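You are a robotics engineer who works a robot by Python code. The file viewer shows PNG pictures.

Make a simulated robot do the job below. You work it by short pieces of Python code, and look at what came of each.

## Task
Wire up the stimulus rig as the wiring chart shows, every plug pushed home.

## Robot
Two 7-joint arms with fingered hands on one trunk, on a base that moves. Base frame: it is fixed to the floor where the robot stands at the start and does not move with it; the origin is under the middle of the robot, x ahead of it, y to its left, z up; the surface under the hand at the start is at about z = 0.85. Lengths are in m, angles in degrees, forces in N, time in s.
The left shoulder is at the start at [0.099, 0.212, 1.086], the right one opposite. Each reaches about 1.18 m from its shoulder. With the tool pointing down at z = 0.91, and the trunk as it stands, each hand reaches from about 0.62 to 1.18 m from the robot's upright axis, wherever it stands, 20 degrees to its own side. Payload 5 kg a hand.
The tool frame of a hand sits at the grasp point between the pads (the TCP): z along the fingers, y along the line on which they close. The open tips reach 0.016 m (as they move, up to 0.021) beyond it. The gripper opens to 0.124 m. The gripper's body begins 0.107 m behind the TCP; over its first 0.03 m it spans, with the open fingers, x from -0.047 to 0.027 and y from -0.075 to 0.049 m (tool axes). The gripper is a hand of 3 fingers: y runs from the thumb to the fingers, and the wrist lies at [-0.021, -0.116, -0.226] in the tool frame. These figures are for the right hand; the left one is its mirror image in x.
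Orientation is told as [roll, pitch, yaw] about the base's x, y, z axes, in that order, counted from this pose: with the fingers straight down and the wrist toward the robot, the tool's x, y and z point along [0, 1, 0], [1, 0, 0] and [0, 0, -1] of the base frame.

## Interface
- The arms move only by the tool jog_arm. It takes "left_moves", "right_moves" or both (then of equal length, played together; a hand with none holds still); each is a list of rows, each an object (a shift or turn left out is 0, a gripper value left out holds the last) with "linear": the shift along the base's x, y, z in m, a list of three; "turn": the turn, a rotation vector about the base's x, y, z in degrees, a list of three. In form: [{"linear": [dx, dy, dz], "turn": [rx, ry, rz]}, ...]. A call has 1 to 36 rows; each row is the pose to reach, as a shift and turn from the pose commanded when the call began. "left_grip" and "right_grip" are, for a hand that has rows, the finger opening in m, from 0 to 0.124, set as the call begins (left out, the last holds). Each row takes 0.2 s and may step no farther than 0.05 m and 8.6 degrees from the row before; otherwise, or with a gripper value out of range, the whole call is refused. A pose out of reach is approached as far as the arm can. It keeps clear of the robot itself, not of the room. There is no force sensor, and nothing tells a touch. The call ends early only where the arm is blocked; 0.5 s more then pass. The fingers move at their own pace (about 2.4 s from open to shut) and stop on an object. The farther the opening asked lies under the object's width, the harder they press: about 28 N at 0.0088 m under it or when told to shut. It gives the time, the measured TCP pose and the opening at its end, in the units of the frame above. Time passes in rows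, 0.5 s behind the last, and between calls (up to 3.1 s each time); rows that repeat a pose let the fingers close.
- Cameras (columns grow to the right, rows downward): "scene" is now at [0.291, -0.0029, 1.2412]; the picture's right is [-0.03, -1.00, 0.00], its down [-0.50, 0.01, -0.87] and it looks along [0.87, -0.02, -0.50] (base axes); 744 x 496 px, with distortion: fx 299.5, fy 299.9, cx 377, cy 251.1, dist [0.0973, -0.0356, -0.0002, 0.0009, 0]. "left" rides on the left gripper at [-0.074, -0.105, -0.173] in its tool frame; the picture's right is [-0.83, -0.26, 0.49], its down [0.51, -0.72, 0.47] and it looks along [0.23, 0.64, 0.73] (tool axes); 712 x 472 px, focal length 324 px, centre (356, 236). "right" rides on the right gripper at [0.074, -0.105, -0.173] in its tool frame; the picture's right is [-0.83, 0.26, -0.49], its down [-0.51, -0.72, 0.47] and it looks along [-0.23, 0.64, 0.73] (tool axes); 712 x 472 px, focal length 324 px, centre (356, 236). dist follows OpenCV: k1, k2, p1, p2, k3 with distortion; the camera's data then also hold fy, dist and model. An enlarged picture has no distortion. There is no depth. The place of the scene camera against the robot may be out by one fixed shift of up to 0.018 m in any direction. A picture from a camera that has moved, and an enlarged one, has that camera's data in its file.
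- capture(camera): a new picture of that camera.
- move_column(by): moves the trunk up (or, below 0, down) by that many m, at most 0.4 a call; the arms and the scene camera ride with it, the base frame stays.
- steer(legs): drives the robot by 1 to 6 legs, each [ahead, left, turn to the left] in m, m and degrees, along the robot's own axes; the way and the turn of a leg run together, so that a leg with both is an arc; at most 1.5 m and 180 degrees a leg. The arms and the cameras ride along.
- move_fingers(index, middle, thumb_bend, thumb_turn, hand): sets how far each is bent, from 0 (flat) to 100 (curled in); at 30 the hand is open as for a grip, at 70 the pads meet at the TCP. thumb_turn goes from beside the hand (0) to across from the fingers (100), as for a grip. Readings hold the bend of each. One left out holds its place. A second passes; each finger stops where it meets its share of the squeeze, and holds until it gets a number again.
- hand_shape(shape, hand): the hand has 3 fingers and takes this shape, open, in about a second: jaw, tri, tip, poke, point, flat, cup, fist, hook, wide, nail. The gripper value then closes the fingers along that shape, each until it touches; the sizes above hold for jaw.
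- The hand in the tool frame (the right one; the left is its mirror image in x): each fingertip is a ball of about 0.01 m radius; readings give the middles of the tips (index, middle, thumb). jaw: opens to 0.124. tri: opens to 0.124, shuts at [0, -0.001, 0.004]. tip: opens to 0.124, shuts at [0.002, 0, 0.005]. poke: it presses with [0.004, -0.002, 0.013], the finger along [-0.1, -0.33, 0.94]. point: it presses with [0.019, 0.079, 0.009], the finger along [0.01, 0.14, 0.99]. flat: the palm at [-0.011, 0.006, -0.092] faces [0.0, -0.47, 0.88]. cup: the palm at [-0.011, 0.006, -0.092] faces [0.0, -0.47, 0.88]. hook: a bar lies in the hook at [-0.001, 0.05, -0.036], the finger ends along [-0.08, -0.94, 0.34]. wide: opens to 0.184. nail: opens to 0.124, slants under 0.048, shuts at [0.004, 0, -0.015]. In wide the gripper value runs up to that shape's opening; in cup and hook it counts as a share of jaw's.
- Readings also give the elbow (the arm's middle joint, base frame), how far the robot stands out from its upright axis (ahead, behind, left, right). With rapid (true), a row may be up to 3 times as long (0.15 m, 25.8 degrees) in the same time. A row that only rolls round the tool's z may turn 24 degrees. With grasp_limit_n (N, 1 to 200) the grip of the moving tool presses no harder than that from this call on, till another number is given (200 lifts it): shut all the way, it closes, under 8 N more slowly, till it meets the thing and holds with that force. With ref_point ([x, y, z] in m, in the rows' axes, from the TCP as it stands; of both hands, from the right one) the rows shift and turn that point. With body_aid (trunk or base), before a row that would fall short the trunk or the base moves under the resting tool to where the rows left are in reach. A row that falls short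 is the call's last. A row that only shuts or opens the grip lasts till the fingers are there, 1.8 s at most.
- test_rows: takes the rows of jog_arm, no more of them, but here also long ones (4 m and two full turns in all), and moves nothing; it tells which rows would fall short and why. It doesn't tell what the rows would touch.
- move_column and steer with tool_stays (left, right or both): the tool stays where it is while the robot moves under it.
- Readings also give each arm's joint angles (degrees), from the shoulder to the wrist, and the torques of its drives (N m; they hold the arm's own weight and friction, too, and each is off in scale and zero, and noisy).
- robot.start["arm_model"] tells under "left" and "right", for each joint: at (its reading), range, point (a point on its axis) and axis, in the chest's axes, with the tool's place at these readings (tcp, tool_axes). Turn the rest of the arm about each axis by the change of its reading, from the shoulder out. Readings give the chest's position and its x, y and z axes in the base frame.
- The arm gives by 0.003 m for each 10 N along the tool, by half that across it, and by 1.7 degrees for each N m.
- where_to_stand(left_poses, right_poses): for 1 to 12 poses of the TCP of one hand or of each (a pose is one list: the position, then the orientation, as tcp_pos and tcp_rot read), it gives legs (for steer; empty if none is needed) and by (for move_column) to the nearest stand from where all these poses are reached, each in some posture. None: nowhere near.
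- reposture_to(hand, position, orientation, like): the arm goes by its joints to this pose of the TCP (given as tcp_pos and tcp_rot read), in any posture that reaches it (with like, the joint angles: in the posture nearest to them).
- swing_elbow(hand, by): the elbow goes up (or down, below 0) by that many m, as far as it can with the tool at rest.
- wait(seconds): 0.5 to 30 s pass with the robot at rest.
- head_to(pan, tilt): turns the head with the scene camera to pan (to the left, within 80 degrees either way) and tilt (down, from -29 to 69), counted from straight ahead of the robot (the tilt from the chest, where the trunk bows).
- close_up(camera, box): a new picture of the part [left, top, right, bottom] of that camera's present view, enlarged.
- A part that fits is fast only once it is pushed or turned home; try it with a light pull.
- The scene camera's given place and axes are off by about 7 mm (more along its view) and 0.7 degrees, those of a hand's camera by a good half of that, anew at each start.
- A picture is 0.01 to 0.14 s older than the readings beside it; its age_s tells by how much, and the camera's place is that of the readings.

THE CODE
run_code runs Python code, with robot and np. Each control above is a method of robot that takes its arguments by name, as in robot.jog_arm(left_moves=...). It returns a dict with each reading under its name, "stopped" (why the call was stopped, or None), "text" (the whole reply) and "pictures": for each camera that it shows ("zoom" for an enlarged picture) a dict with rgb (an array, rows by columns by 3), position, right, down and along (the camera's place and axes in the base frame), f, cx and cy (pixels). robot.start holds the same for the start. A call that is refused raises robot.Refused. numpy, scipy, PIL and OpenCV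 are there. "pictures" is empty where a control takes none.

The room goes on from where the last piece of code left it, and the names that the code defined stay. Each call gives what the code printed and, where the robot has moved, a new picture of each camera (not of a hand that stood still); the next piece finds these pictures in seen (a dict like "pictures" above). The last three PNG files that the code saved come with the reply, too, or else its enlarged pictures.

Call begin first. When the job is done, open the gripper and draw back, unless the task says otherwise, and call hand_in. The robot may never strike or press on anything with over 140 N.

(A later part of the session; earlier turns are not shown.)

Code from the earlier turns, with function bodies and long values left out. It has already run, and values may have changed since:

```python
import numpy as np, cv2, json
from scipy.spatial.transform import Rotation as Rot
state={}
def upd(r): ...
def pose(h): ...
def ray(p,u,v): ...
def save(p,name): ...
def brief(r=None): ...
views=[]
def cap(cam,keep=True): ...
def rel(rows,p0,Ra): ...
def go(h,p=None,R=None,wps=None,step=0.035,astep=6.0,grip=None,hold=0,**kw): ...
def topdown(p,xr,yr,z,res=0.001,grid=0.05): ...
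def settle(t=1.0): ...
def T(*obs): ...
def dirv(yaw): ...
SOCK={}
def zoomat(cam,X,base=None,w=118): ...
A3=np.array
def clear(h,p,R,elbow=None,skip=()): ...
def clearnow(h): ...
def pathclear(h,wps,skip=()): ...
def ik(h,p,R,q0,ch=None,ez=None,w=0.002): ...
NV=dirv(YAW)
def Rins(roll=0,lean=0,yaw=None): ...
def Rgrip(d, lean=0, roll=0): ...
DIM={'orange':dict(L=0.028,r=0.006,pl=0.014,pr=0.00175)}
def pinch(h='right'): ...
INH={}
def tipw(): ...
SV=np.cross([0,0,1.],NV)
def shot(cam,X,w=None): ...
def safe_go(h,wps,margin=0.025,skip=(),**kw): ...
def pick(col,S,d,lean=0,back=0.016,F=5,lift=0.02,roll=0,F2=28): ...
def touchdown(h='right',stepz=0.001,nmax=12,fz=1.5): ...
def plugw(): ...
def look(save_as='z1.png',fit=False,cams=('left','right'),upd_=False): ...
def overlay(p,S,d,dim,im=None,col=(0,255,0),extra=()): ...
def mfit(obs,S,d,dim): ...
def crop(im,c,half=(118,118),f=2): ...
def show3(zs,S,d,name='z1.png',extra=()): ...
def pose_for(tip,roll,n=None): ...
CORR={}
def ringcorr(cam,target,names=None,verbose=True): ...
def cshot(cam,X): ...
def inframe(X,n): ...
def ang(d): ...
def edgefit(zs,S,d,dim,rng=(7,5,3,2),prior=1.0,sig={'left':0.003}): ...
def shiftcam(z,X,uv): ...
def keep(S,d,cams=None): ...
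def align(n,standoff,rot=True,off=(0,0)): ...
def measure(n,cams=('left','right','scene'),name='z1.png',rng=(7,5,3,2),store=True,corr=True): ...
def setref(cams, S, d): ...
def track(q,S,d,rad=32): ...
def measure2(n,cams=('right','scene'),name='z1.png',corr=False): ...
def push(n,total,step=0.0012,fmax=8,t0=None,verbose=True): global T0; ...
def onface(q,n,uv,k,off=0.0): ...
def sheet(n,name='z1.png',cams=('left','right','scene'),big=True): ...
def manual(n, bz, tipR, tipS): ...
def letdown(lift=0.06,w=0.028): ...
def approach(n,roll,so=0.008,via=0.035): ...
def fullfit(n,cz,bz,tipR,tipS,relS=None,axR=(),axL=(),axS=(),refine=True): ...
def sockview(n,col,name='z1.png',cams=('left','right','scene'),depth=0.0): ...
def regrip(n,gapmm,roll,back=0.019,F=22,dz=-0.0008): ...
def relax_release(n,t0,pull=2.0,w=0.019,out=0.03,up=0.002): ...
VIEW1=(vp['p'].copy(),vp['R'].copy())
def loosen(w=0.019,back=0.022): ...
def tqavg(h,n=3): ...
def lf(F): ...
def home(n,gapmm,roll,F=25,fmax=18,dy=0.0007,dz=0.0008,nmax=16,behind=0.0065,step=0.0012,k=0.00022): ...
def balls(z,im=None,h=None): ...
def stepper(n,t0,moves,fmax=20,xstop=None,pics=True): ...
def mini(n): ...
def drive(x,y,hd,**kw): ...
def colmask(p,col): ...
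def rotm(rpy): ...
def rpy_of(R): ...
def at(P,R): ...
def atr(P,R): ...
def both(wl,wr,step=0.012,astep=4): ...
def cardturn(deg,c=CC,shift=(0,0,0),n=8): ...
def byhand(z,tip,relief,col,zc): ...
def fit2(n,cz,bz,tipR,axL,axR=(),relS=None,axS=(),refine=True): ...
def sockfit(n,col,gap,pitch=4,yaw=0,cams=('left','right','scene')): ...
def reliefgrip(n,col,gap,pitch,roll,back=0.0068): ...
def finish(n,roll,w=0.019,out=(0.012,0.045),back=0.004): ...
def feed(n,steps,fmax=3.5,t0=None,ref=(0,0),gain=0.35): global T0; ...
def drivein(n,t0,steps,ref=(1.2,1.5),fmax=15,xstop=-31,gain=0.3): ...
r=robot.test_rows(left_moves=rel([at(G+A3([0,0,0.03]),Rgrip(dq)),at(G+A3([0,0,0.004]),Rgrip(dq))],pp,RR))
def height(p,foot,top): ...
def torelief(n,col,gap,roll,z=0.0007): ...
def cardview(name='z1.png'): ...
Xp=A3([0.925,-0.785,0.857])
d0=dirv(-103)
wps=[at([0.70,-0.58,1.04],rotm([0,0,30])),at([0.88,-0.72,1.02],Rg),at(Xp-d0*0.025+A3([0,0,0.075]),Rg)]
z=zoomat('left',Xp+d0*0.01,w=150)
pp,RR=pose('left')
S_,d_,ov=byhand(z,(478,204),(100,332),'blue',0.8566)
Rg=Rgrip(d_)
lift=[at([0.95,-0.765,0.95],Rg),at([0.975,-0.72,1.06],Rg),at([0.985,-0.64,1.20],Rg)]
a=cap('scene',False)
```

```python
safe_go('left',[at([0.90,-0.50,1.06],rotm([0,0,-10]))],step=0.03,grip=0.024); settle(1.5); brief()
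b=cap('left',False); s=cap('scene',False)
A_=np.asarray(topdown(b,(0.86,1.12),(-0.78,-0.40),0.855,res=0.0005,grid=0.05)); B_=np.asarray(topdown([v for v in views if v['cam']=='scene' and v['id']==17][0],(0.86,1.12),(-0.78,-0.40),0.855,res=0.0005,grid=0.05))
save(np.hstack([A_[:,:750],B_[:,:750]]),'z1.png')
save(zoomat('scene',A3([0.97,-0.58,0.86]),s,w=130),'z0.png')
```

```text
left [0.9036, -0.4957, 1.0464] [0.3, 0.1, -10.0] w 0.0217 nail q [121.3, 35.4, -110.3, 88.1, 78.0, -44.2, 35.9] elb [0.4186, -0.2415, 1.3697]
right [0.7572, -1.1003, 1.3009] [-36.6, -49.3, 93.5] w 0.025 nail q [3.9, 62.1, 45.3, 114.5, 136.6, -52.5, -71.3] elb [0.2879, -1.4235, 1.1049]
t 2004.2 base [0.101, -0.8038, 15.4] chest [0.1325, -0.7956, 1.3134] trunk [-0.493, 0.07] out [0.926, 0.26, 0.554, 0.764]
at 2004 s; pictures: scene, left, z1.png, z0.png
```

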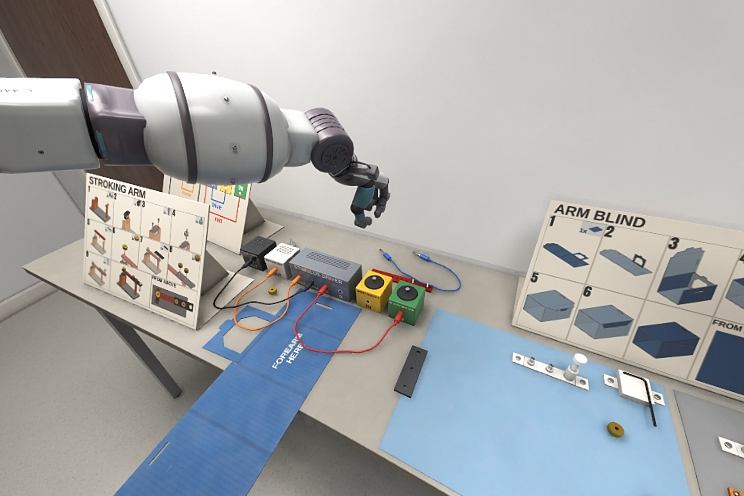

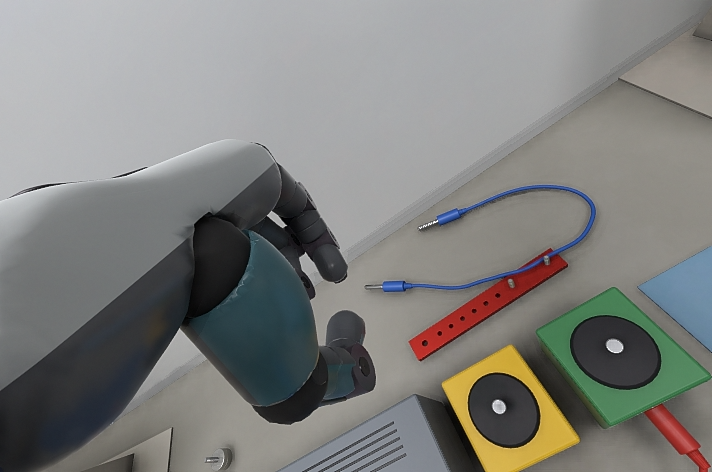

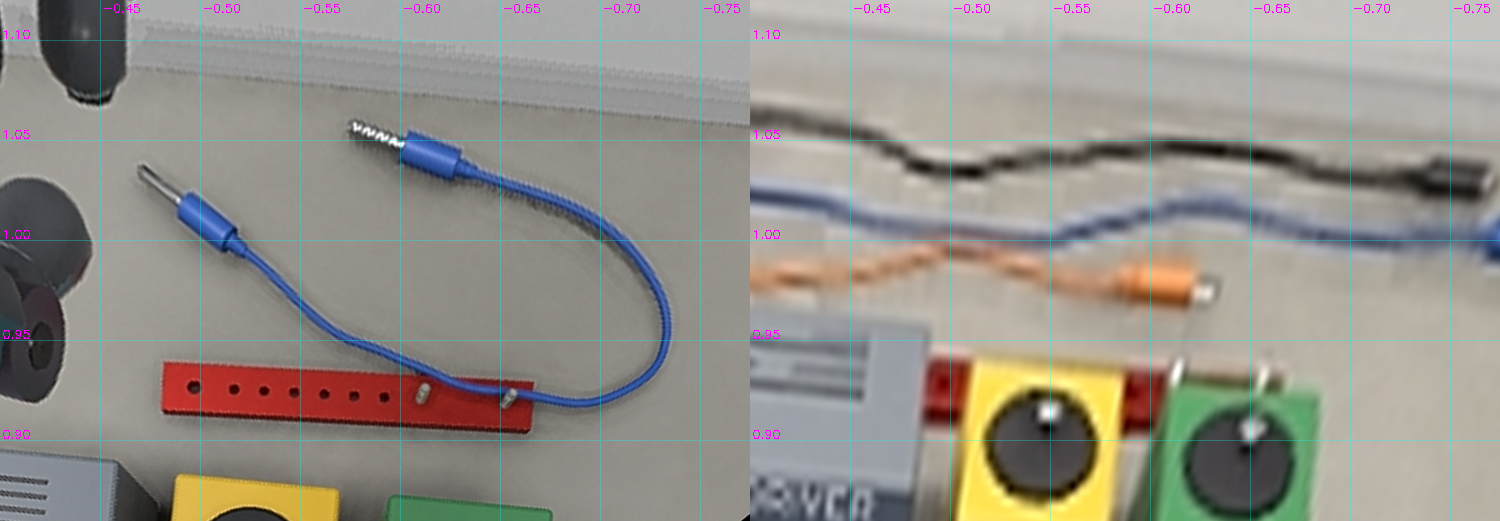

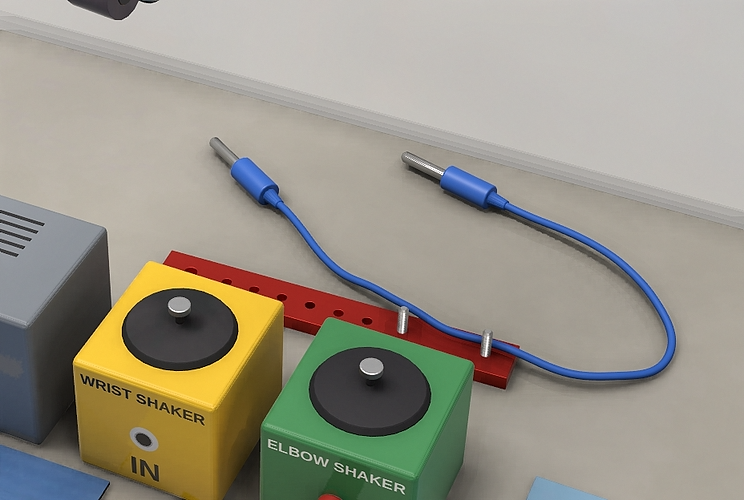

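```python
Xp=A3([1.008,-0.503,0.857]); dP=dirv(47); Rg=Rgrip(-dP)
print(rpy_of(Rg),clear('left',*at(Xp+A3([0,0,0.003]),Rg),skip=('table',)))
safe_go('left',[at(Xp+dP*0.025+A3([0,0,0.075]),Rg)],step=0.02,margin=0.015); settle(1.5); brief(); print(clearnow('left'))
z=zoomat('left',Xp+dP*0.008,w=150); save(z,'z0.png')
def tipup(R,d,deg):
    ax=np.cross(d,[0,0,1.]); ax/=np.linalg.norm(ax); return Rot.from_rotvec(ax*np.radians(deg)).as_matrix()@R
lift=[at([1.0,-0.535,0.96],tipup(Rg,dP,8)),at([1.0,-0.59,1.07],tipup(Rg,dP,22)),at([1.0,-0.62,1.19],tipup(Rg,dP,35)),at([1.0,-0.62,1.32],tipup(Rg,dP,42)),at([0.99,-0.61,1.42],tipup(Rg,dP,42))]
pp,RR=pose('left'); print(robot.test_rows(left_moves=rel([at(Xp+A3([0,0,0.003]),Rg)]+lift,pp,RR))['text'][:400]); print(pathclear('left',[at(Xp+A3([0,0,0.003]),Rg)]+lift,skip=('table',)))
```

```text
[  0.   0. -43.] {'wall': (0.044, 9), 'boxes': (0.067, 7), 'stroke': (0.245, 13)}
left [1.0289, -0.4813, 0.9143] [-0.2, -0.2, -42.9] w 0.0217 nail q [99.2, 13.8, -88.1, 33.3, 112.8, -53.3, -49.9] elb [0.5227, -0.3868, 1.2152]
right [0.7567, -1.1008, 1.3015] [-36.6, -49.3, 93.5] w 0.025 nail q [3.9, 62.1, 45.1, 114.5, 136.6, -52.5, -71.3] elb [0.2886, -1.4248, 1.1046]
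t 2008.0 base [0.101, -0.8038, 15.4] chest [0.1318, -0.7965, 1.3134] trunk [-0.493, 0.07] out [1.034, 0.26, 0.366, 0.764]
{'wall': (0.028, 9), 'table': (0.069, 0), 'boxes': (0.095, 2)}
every row is in reach
left fingertips at the last pose, as now bent (base frame): [[1.005, -0.626, 1.42], [0.974, -0.619, 1.463], [0.972, -0.595, 1.423]]
(0.031, 'wall', 9, [1.025, -0.485, 0.9])
at 2008 s; pictures: scene, left, z0.png
```

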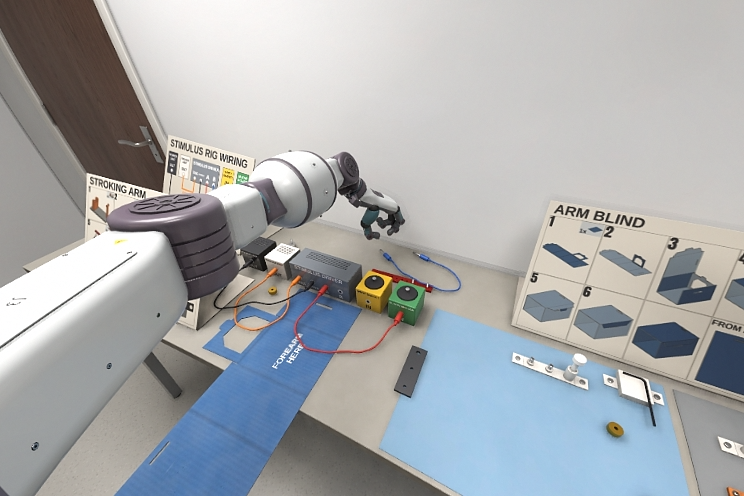

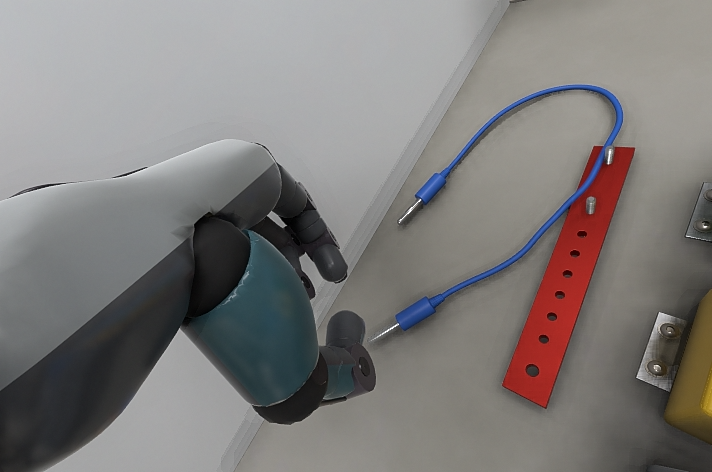

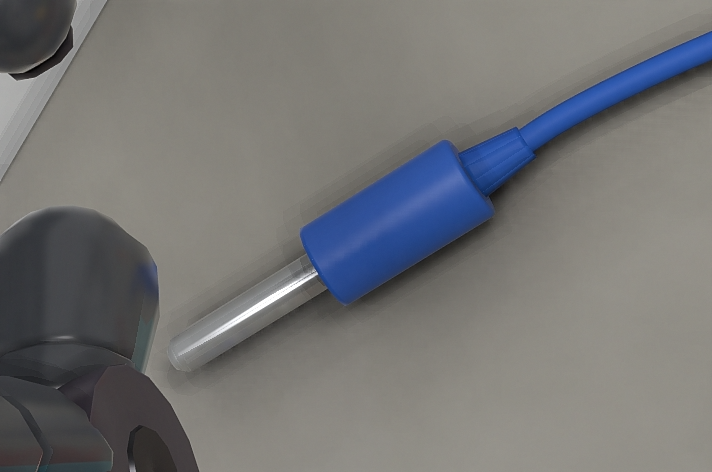

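```python
S_,d_,ov=byhand(z,(172,357),(527,141),'blue',0.8566); save(ov,'z0.png')
dP=d_; Rg=Rgrip(-dP); G=S_-dP*0.017
pick('blue',G,-dP,back=0.0,F=5,F2=None,lift=0.021)
lift=[at([1.0,-0.535,0.96],tipup(Rg,dP,8)),at([1.0,-0.59,1.07],tipup(Rg,dP,22)),at([1.0,-0.62,1.19],tipup(Rg,dP,35)),at([1.0,-0.62,1.32],tipup(Rg,dP,42)),at([0.99,-0.61,1.42],tipup(Rg,dP,42))]
ims=[zoomat('left',pinch('left'),w=150)['rgb']]
for w in lift[:2]:
    assert state['left_grip_width']>0.0055
    safe_go('left',[w],step=0.009,astep=2,skip=('table',)); print(state['left_grip_width'],state['left_joint angles'])
ims.append(zoomat('left',pinch('left'),w=150)['rgb']); save(np.hstack(ims),'z1.png')
```

```text
len 0.0675 want 0.0675 [ 1.0172 -0.4911  0.8566] yaw 51.5
touch at [ 1.0058 -0.5059  0.8592] [0.  0.2 1.6]
width 0.0082 in hand [-0.0029 -0.0017 -0.0125] [-1.      0.0002  0.0017]
0.0082 [106.4, 20.9, -101.4, 59.2, 98.2, -39.8, -20.7]
0.0082 [120.0, 19.3, -110.3, 72.9, 79.4, -39.1, 2.8]
at 2029 s; pictures: scene, left, z0.png, z1.png
```

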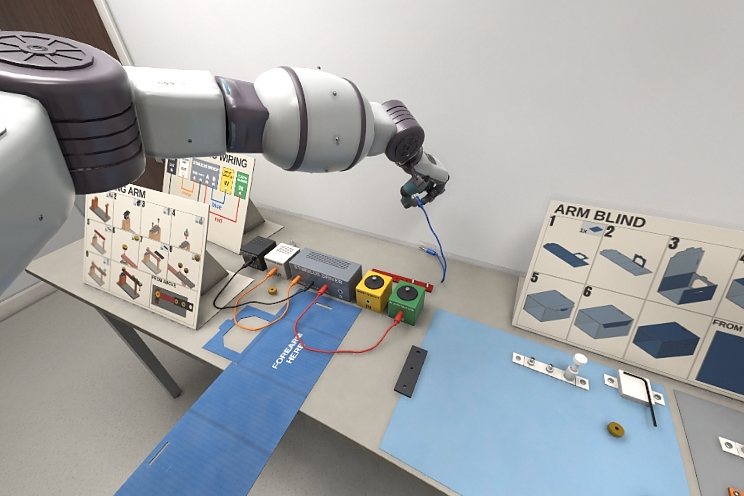

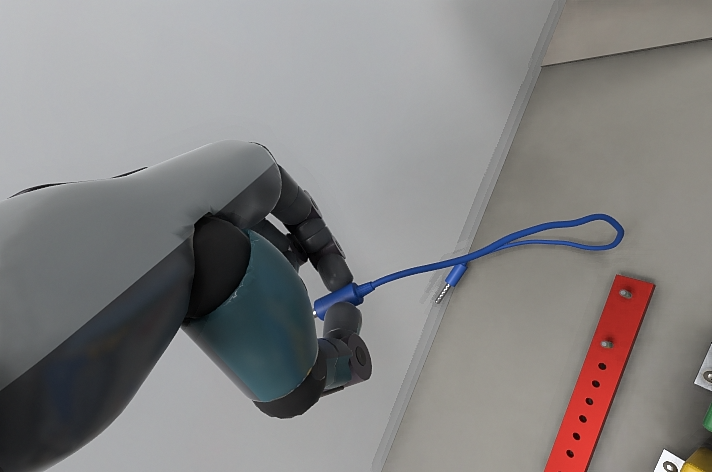

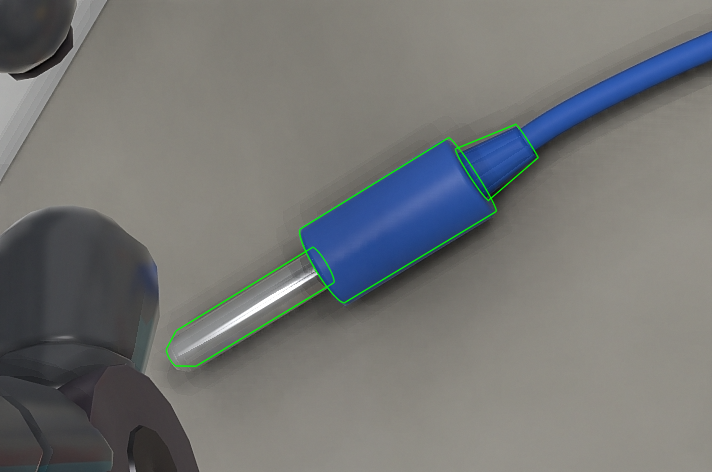

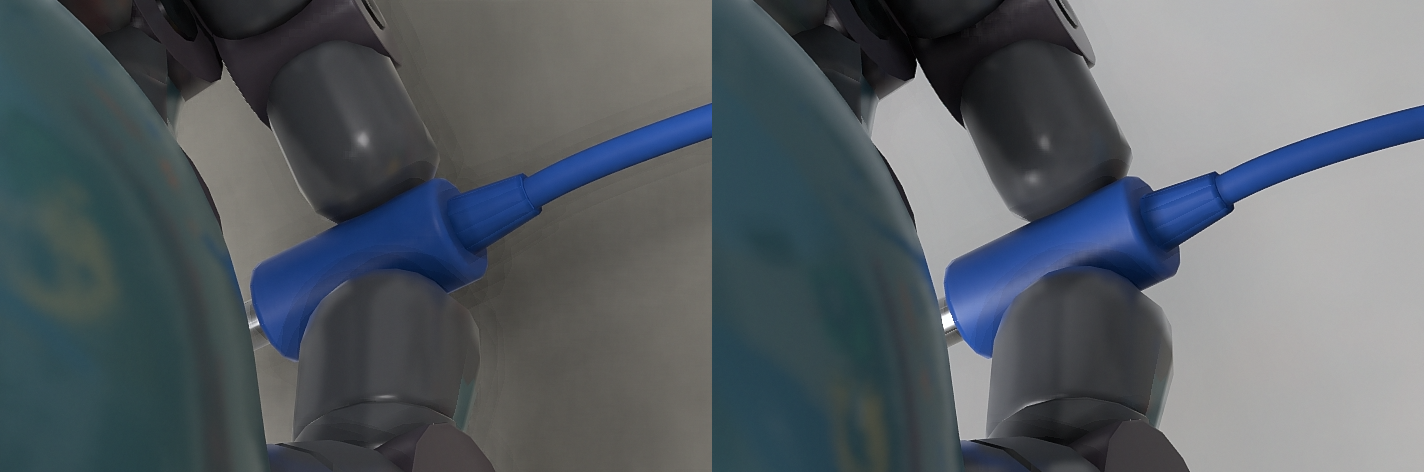

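```python
ims=[]
for w in [lift[2],at([1.0,-0.62,1.26],tipup(Rg,dP,42)),at([1.0,-0.62,1.31],tipup(Rg,dP,47))]:
    assert state['left_grip_width']>0.007
    safe_go('left',[w],step=0.007,astep=2,skip=('table',)); print(state['left_grip_width'],state['left_joint angles'])
    ims.append(cv2.resize(np.asarray(zoomat('left',pinch('left'),w=150)['rgb']),None,fx=0.68,fy=0.68))
save(np.hstack(ims),'z1.png')
```

```text
0.0082 [130.0, 16.5, -111.9, 78.0, 70.0, -45.5, 10.7]
0.0082 [134.3, 15.9, -112.0, 79.7, 67.0, -48.6, 11.3]
0.0082 [137.3, 15.1, -112.0, 79.2, 65.2, -50.4, 10.4]
at 2040 s; pictures: scene, left, z1.png
```

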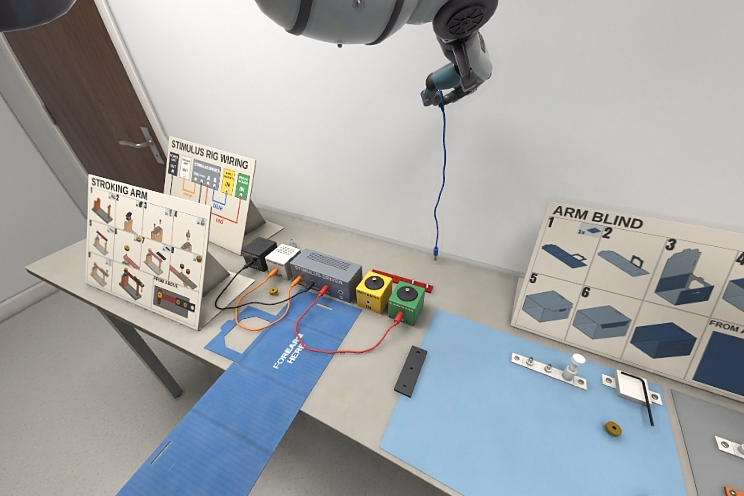

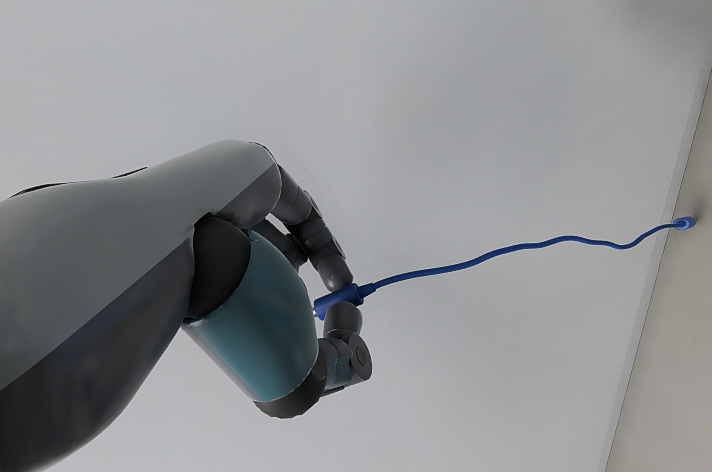

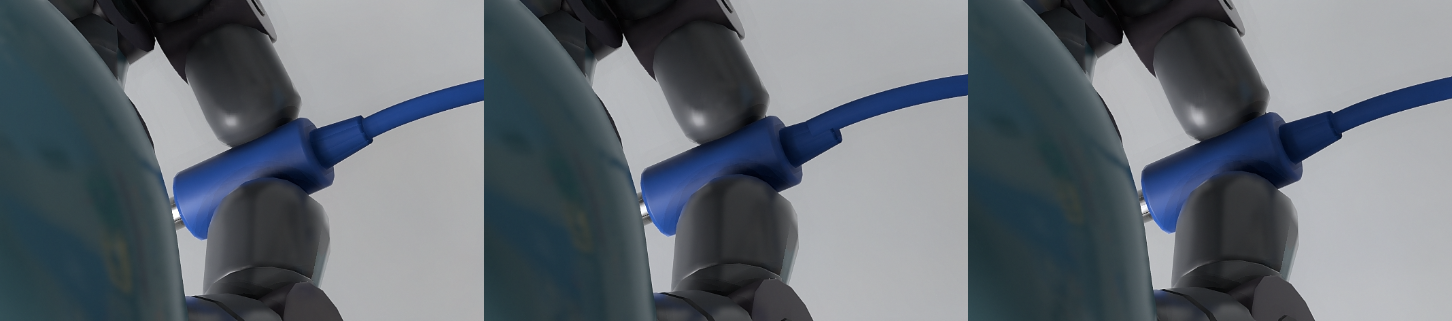

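```python
RT=tipup(Rg,dP,47)
safe_go('left',[at([0.995,-0.615,1.435],RT)],step=0.008,astep=2); settle(1.5); print(state['left_grip_width'])
assert state['left_grip_width']>0.007
ps=cap('scene',False); pr=cap('right',False); save(ps,'a.png')
d2=dirv(15); RT2=tipup(Rgrip(-d2),d2,47)
wps=[at([0.88,-0.575,1.435],tipup(Rgrip(-dirv(35)),dirv(35),47)),at([0.78,-0.55,1.43],tipup(Rgrip(-dirv(30)),dirv(30),47))]
pp,RR=pose('left'); r=robot.test_rows(left_moves=rel(wps,pp,RR)); print(r['text'][:300])
if r['text'].startswith('every'): safe_go('left',wps,step=0.008,astep=2); settle(2); brief()
```

```text
0.0082
every row is in reach
left fingertips at the last pose, as now bent (base frame): [[0.787, -0.564, 1.429], [0.756, -0.564, 1.479], [0.773, -0.538, 1.432]]
left [0.7928, -0.5462, 1.4237] [47.0, -0.1, -59.7] w 0.0082 nail q [150.1, 44.1, -102.7, 109.6, 84.5, -49.3, -15.3] elb [0.2929, -0.2132, 1.5329]
right [0.7567, -1.1007, 1.3015] [-36.6, -49.3, 93.5] w 0.025 nail q [3.9, 62.2, 45.3, 114.5, 136.7, -52.4, -71.3] elb [0.2853, -1.4219, 1.1044]
t 2055.0 base [0.101, -0.8038, 15.4] chest [0.1326, -0.7959, 1.313] trunk [-0.493, 0.07] out [0.751, 0.26, 0.603, 0.764]
at 2055 s; pictures: scene, left, a.png
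```

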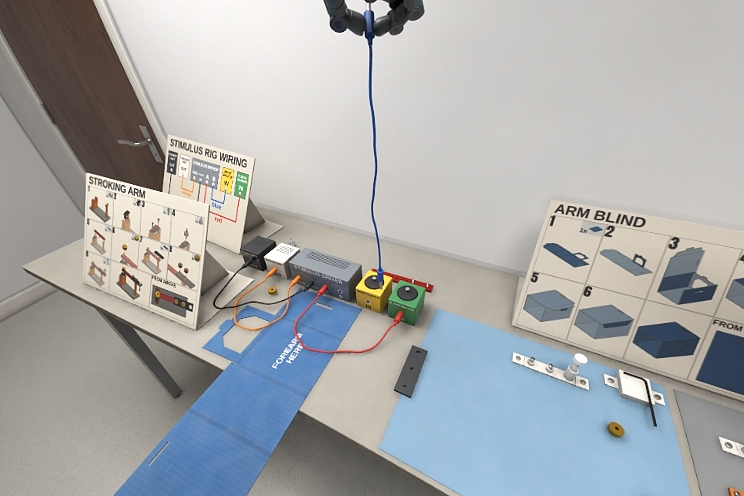

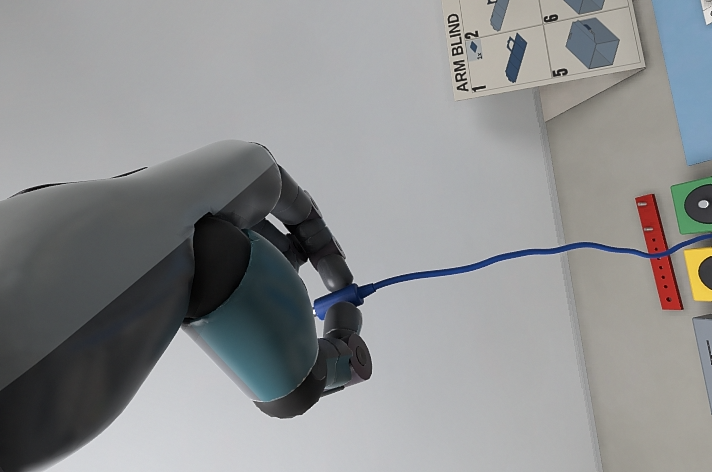

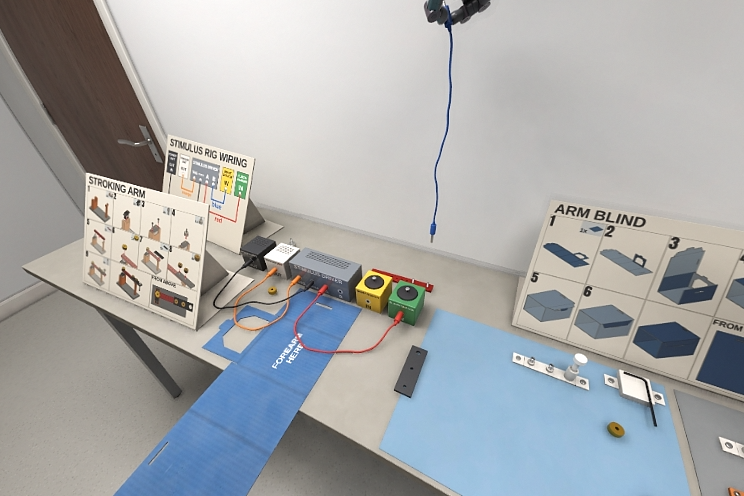

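```python
drive(0.0,-0.805,15.4,tool_stays='left'); upd(robot.head_to(pan=5,tilt=32)); settle(2)
ps=cap('scene',False); pr=cap('right',False); save(ps,'a.png'); save(pr,'b.png')
FL=np.diag([-1.,-1,1])
def RinsM(roll,lean=0,yaw=None): return Rins(roll,lean,yaw)@FL
def RT_(hd,t): return tipup(Rgrip(-dirv(hd)),dirv(hd),t)
lay=[at([0.80,-0.75,1.40],RT_(40,47)),at([0.80,-0.75,1.32],RT_(40,47)),at([0.76,-0.68,1.25],RT_(35,42)),at([0.72,-0.58,1.14],RT_(25,32)),at([0.71,-0.50,1.03],RT_(12,20)),at([0.72,-0.47,0.94],RT_(0,8)),at(SOCK['B']-NV*0.056+A3([0,0,0.004]),RinsM(15)),at(SOCK['B']-NV*0.034+A3([0,0,0.004]),RinsM(15))]
pp,RR=pose('left'); r=robot.test_rows(left_moves=rel(lay,pp,RR)); print(r['text'][:400]); print(pathclear('left',lay,skip=('table',)))
for p,R in lay[-3:]:
    q,e,mg,el=ik('left',p,R,A3([100,16,-90,60,120,-70,-80.])); print(np.round(q),round(e,4),np.round(el,2),clear('left',p,R,el))
```

```text
left [0.7923, -0.546, 1.4233] [47.0, -0.1, -59.7] w 0.0082 nail q [144.2, 35.9, -102.2, 94.3, 87.0, -46.2, -23.6] elb [0.2537, -0.2545, 1.5298]
right [0.6557, -1.1008, 1.2996] [-36.6, -49.3, 93.5] w 0.025 nail q [3.8, 62.1, 45.1, 114.5, 136.6, -52.5, -71.4] elb [0.1877, -1.4239, 1.104]
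t 2059.8 base [0.0006, -0.8035, 15.4] chest [0.0298, -0.7979, 1.3138] trunk [-0.494, 0.069] out [0.849, 0.26, 0.551, 0.764]
every row is in reach
left fingertips at the last pose, as now bent (base frame): [[0.762, -0.454, 0.879], [0.78, -0.455, 0.935], [0.767, -0.427, 0.889]]
(0.001, 'boxes', 15, [0.77, -0.439, 0.868])
[ 88.  37. -72.  74. 106. -72. -79.] 0.0 [ 0.29 -0.24  1.17] {'boxes': (0.055, 5), 'table': (0.078, 0), 'stroke': (0.132, 13)}
[ 92.  28. -79.  61.  97. -80. -82.] 0.0 [ 0.35 -0.29  1.17] {'table': (0.015, 3), 'boxes': (0.023, 15), 'stroke': (0.148, 16)}
[ 92.  24. -78.  54.  96. -81. -84.] 0.0 [ 0.36 -0.32  1.17] {'boxes': (0.001, 15), 'table': (0.015, 3), 'stroke': (0.15, 17)}
at 2063 s; pictures: scene, right, a.png, b.png
```

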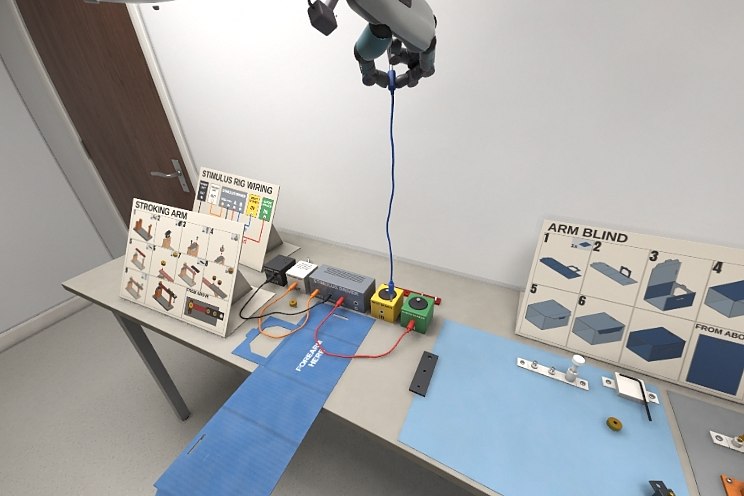

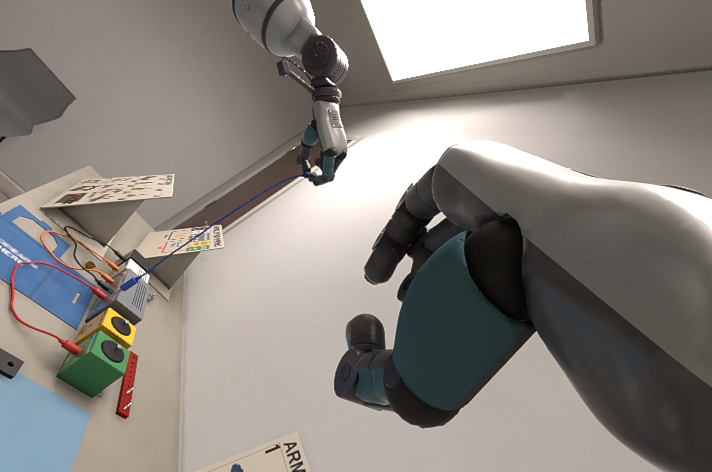

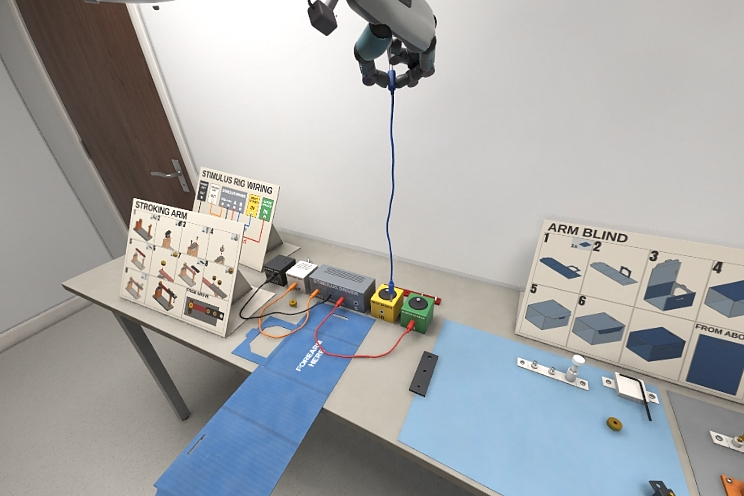

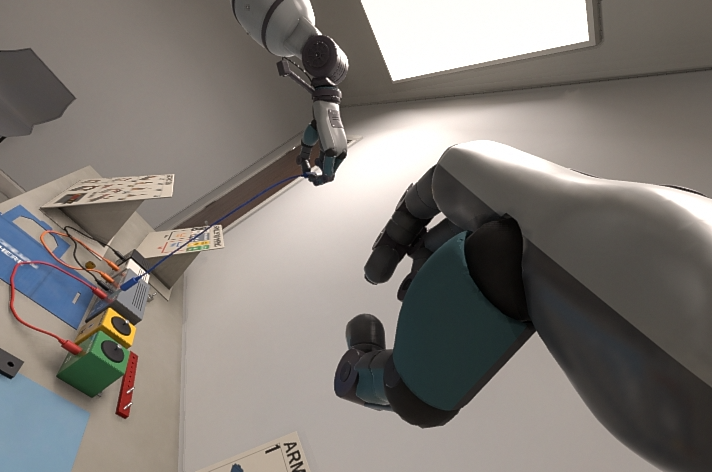

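```python
Xb,e=T((ps,391,285),(pr,127,285)); print(Xb,e,pinch('left'))
off=Xb-pinch('left'); tipz=off[2]-0.043; print(off,tipz)
land=A3([0.79,-0.765,0.851]); Pl=A3([land[0]-off[0],land[1]-off[1],land[2]-tipz]); print(Pl)
safe_go('left',[at([0.78,-0.66,1.43],RT_(30,47)),at([Pl[0],Pl[1],1.40],RT_(30,47))],step=0.009,astep=2); settle(1.5)
assert state['left_grip_width']>0.007
go('left',wps=[at(Pl,RT_(30,47))],step=0.007); settle(1.0); brief()
save(zoomat('scene',land+A3([0,0,0.02]),w=170),'z0.png')
```

```text
[ 0.7531 -0.5633  1.0057] [5.1 5.1] [ 0.78   -0.5511  1.4312]
[-0.0269 -0.0122 -0.4255] -0.4685052309357894
[ 0.8169 -0.7528  1.3195]
left [0.8312, -0.75, 1.3133] [47.0, -0.1, -59.7] w 0.0082 nail q [138.7, 16.3, -105.6, 92.9, 67.1, -44.9, 3.9] elb [0.367, -0.3798, 1.5215]
right [0.6555, -1.1006, 1.2998] [-36.6, -49.3, 93.5] w 0.025 nail q [3.7, 62.0, 45.0, 114.5, 136.6, -52.5, -71.5] elb [0.1834, -1.4229, 1.106]
t 2073.5 base [0.0007, -0.8035, 15.4] chest [0.0309, -0.7984, 1.3147] trunk [-0.494, 0.069] out [0.831, 0.26, 0.394, 0.763]
at 2074 s; pictures: scene, left, z0.png
```

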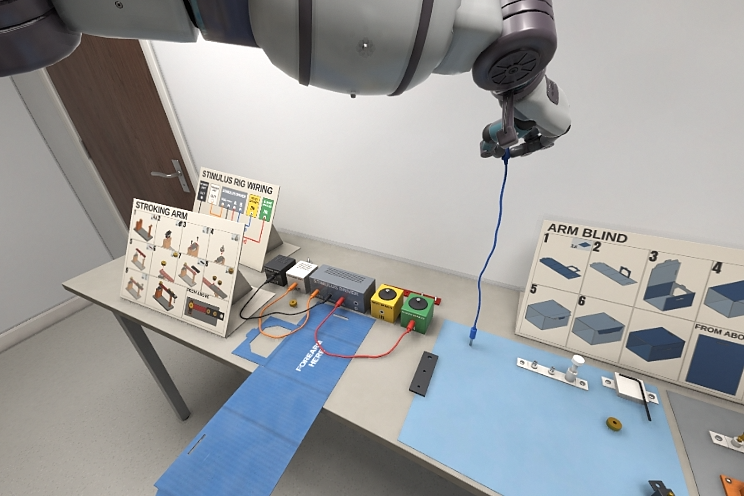

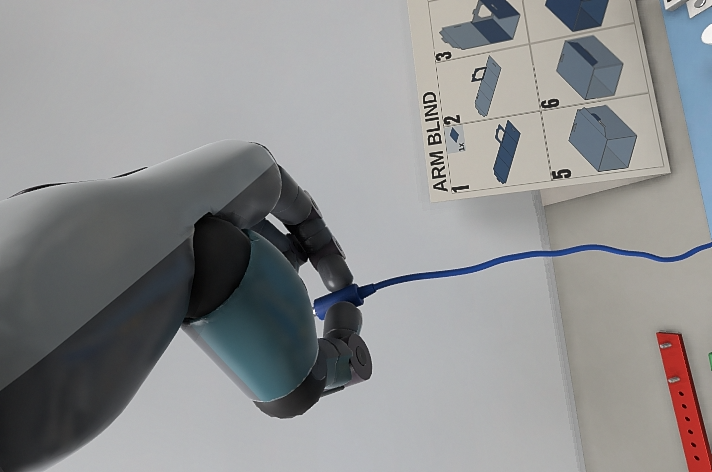

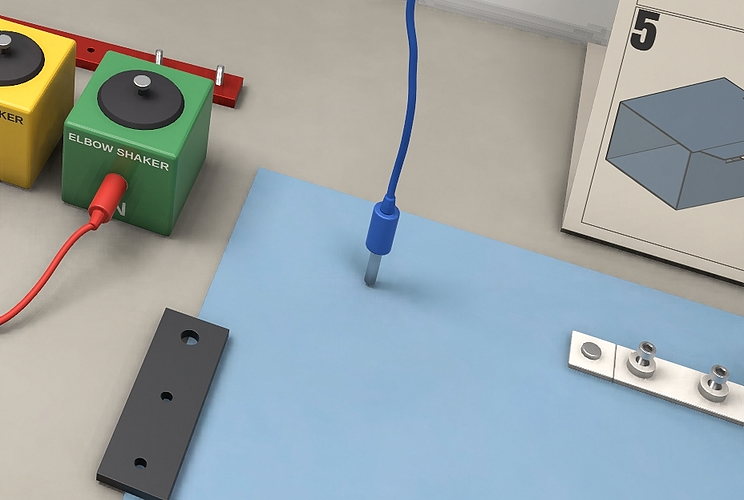

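```python
wps=[at([0.775,-0.70,1.305],RT_(30,47)),at([0.745,-0.655,1.24],RT_(28,42)),at([0.72,-0.58,1.14],RT_(22,32))]
safe_go('left',wps,step=0.008,astep=2); settle(0.5); print(state['left_grip_width']); a=cap('scene',False); save(a,'a.png')
assert state['left_grip_width']>0.007
safe_go('left',[at([0.715,-0.52,1.04],RT_(10,20))],step=0.008,astep=2); settle(1.0); brief()
save(zoomat('scene',A3([0.73,-0.63,0.88]),w=200),'z0.png')
```

```text
0.0082
left [0.7242, -0.5186, 1.0234] [19.8, -0.1, -79.8] w 0.0082 nail q [116.0, 43.1, -105.5, 93.9, 114.9, -40.6, -63.7] elb [0.2719, -0.2014, 1.3337]
right [0.655, -1.1009, 1.3011] [-36.6, -49.3, 93.5] w 0.025 nail q [3.8, 62.1, 45.1, 114.5, 136.6, -52.5, -71.4] elb [0.1857, -1.4241, 1.1075]
t 2087.2 base [0.0007, -0.8035, 15.4] chest [0.0306, -0.797, 1.3123] trunk [-0.494, 0.069] out [0.799, 0.26, 0.603, 0.764]
at 2087 s; pictures: scene, left, a.png, z0.png
```

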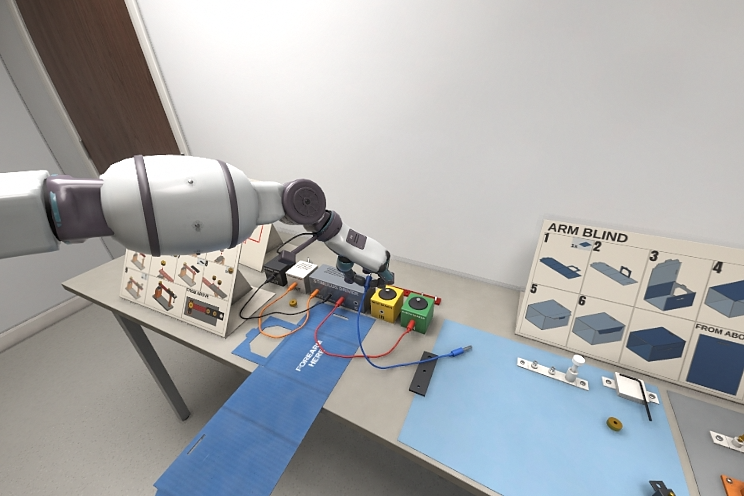

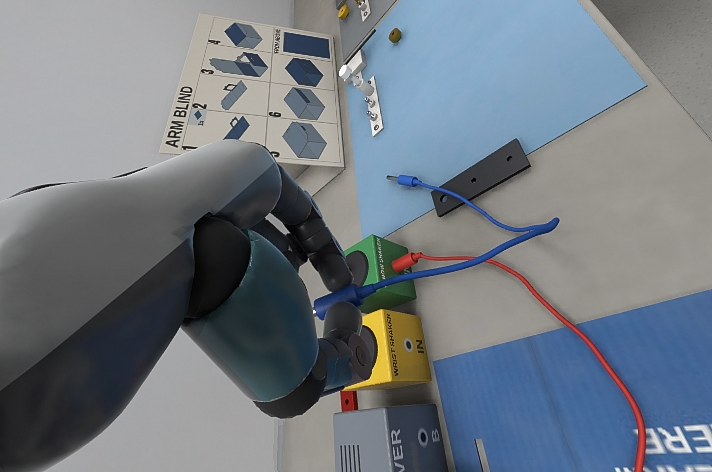

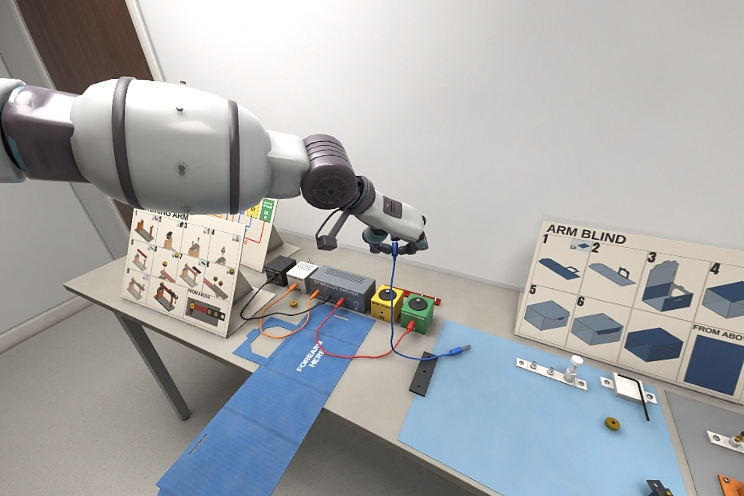

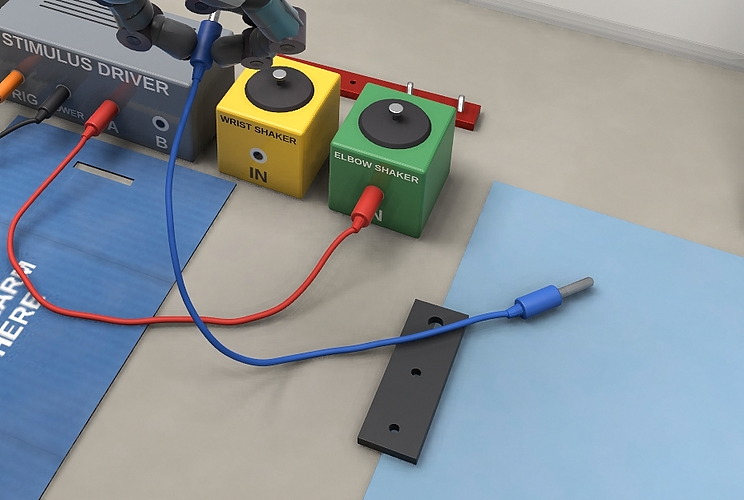

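```python
INH.update(col='blue',s=A3([0.0141,-0.002,-0.0122]),d=A3([1.,0,0]))
def pose_for(tip,roll,n=None):
    n=NV if n is None else n; Rb=Rins(roll,0,np.degrees(np.arctan2(n[1],n[0])))
    if INH['d'][0]>0: Rb=Rb@FL
    a=Rb@INH['d']; ax=np.cross(a,n)
    R=Rot.from_rotvec(ax/(np.linalg.norm(ax)+1e-12)*np.arctan2(np.linalg.norm(ax),a@n)).as_matrix()@Rb
    return tip-R@(INH['s']+INH['d']*DIM[INH['col']]['pl']),R
wps=[at([0.725,-0.475,0.94],RT_(0,8)),pose_for(SOCK['B']-NV*0.022+A3([0,0,0.012])-SV*0.008,12),pose_for(SOCK['B']-NV*0.012,15)]
print(pathclear('left',wps,skip=('table',)))
go('left',wps=wps,step=0.007,astep=2.5); 
upd(robot.swing_elbow(hand='right',by=0.08))
safe_go('right',[(A3([0.76,-0.92,1.2]),VIEW1[1]),(VIEW1[0]+A3([-0.005,-0.2,0.02]),VIEW1[1])],step=0.03); settle(2); brief(); print(clearnow('left'),clearnow('right'))
ringcorr('right','B',names=['B','wrist']); ringcorr('scene','B',names=['B','wrist'])
cz,bz=sheet('B')
```

```text
(0.026, 'boxes', 15, [0.745, -0.437, 0.868])
left [0.7441, -0.438, 0.8705] [0.2, 15.0, -95.3] w 0.0082 nail q [106.5, 27.5, -109.2, 61.9, 120.6, -66.3, -85.9] elb [0.3618, -0.2872, 1.2621]
right [0.8214, -0.7713, 1.0561] [-36.6, -49.2, 93.4] w 0.025 nail q [47.9, 46.3, -27.2, 99.8, 120.5, -25.3, -87.1] elb [0.3727, -1.2705, 1.0196]
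t 2100.4 base [0.0007, -0.8035, 15.4] chest [0.0293, -0.7978, 1.314] trunk [-0.494, 0.069] out [0.92, 0.26, 0.494, 0.642]
{'table': (0.018, 3), 'boxes': (0.027, 15), 'stroke': (0.149, 16)} {'clutter2': (0.052, 20), 'clutter': (0.065, 19), 'table': (0.095, 23)}
right corr mm [ 1.54 -0.56 -0.18] {'wrist': [-1.5, 0.6, 0.2]}
scene corr mm [0.02 0.04 0.04] {'wrist': [-0.0, -0.0, -0.0]}
at 2100 s; pictures: scene, right, left, z1.png
```

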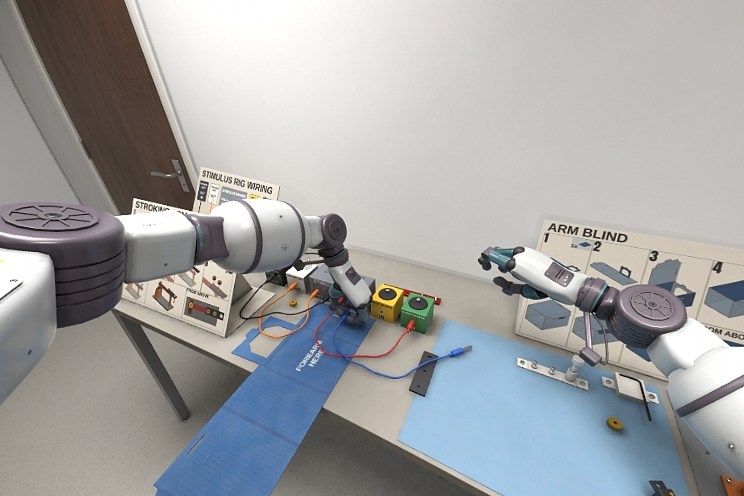

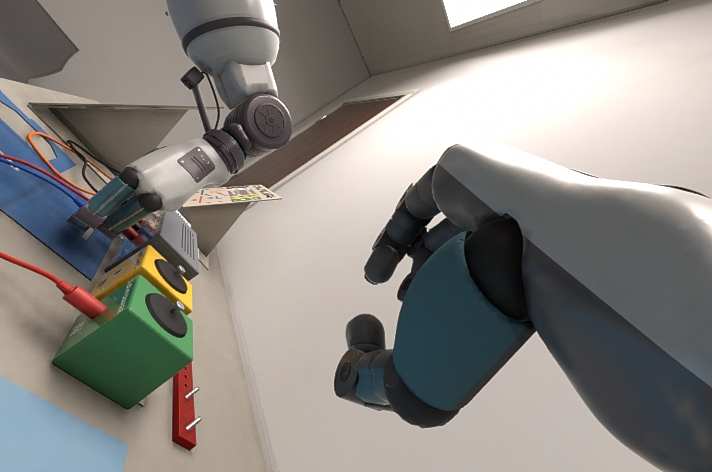

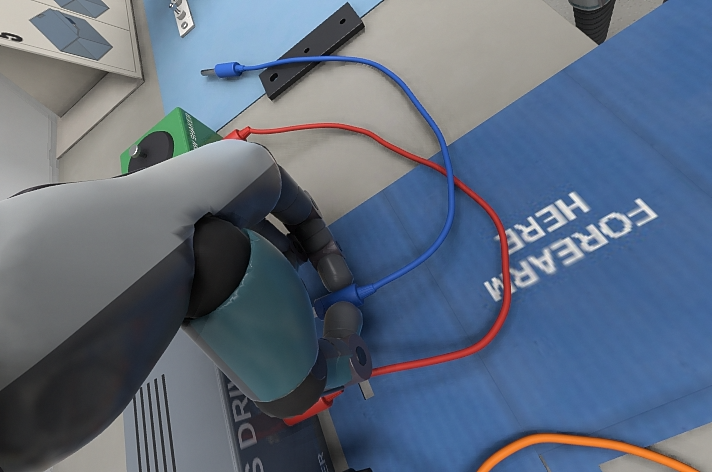

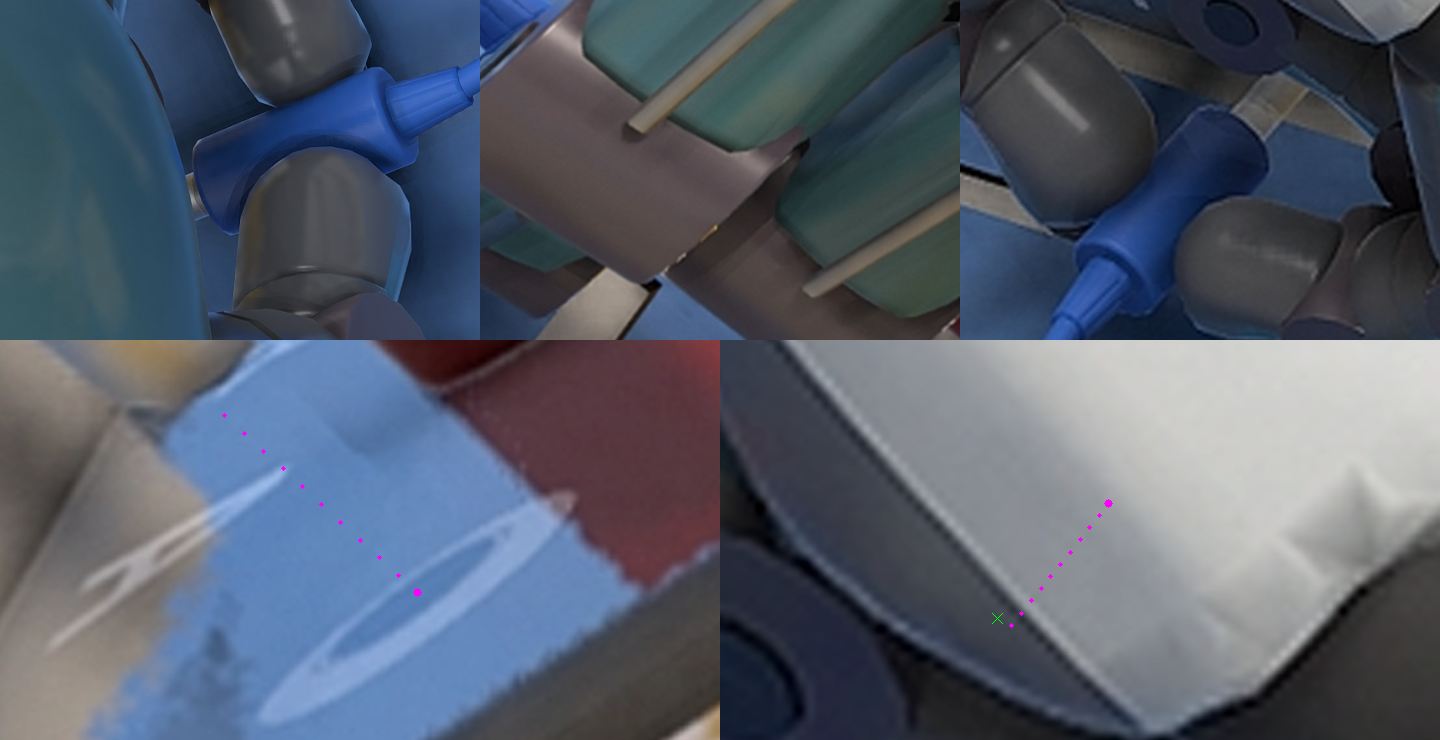

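```python
def ringbyeye(n,bz,uv):
    q=bz[0]; o,d=ray(q,uv[0]+.5,uv[1]-339.5); X=o+d*((SOCK[n]-o)@d)/(d@d); dv=SOCK[n]-X; CORR['right']=CORR['right']+dv
    return dv
dv=ringbyeye('B',bz,(418,606)); print(dv)
bz[0]['position']=bz[0]['position']+dv; cz[1]['position']=cz[1]['position']+dv
fit2('B',cz,bz,(208,385),[(205,192),(395,113),(465,86)],axR=[],relS=(1066,318),axS=[(1232,140),(1112,272),(1283,95)])
```

```text
[-0.0004  0.0002  0.0003]
res [-0.14  0.52 -0.84  0.05  0.09  0.24 -0.81  0.02  0.15  1.04]
manual [-12.21  -4.38   1.83] [-6.8  4.5]
refined [-12.51  -4.71   2.04] [-6.9  4.7]
at 2100 s; pictures: z0.png
```

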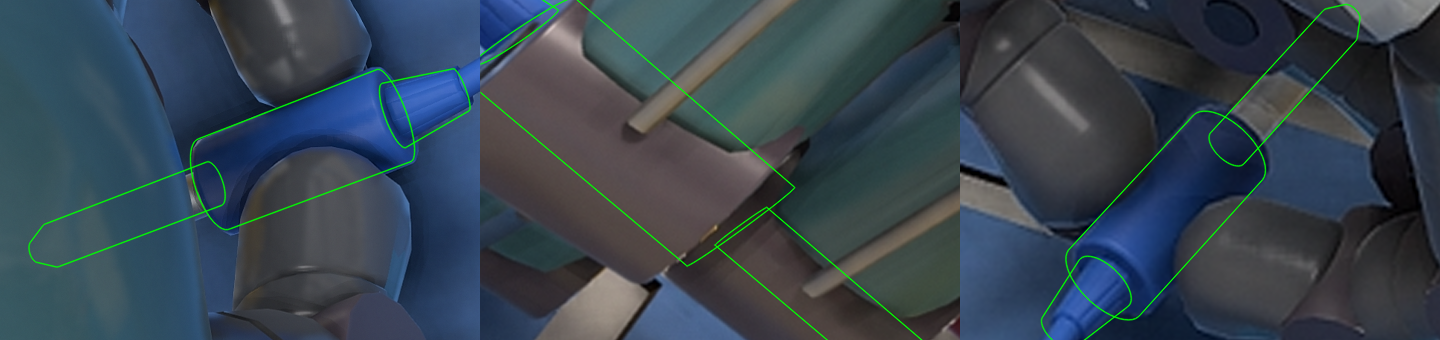

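```python
align('B',0.004); print(clearnow('left'),state['left_grip_width'],state['left_joint angles'])
cz,bz=sheet('B'); print(inframe(tipw(),'B'),ang(plugw()[1]))
```

```text
{'boxes': (0.013, 5), 'table': (0.019, 3), 'stroke': (0.149, 16)} 0.0082 [106.0, 24.5, -109.2, 56.3, 122.1, -69.7, -80.4]
[-4.55  0.16 -0.24] [-0.2 -0.1]
at 2104 s; pictures: scene, left, z1.png
```

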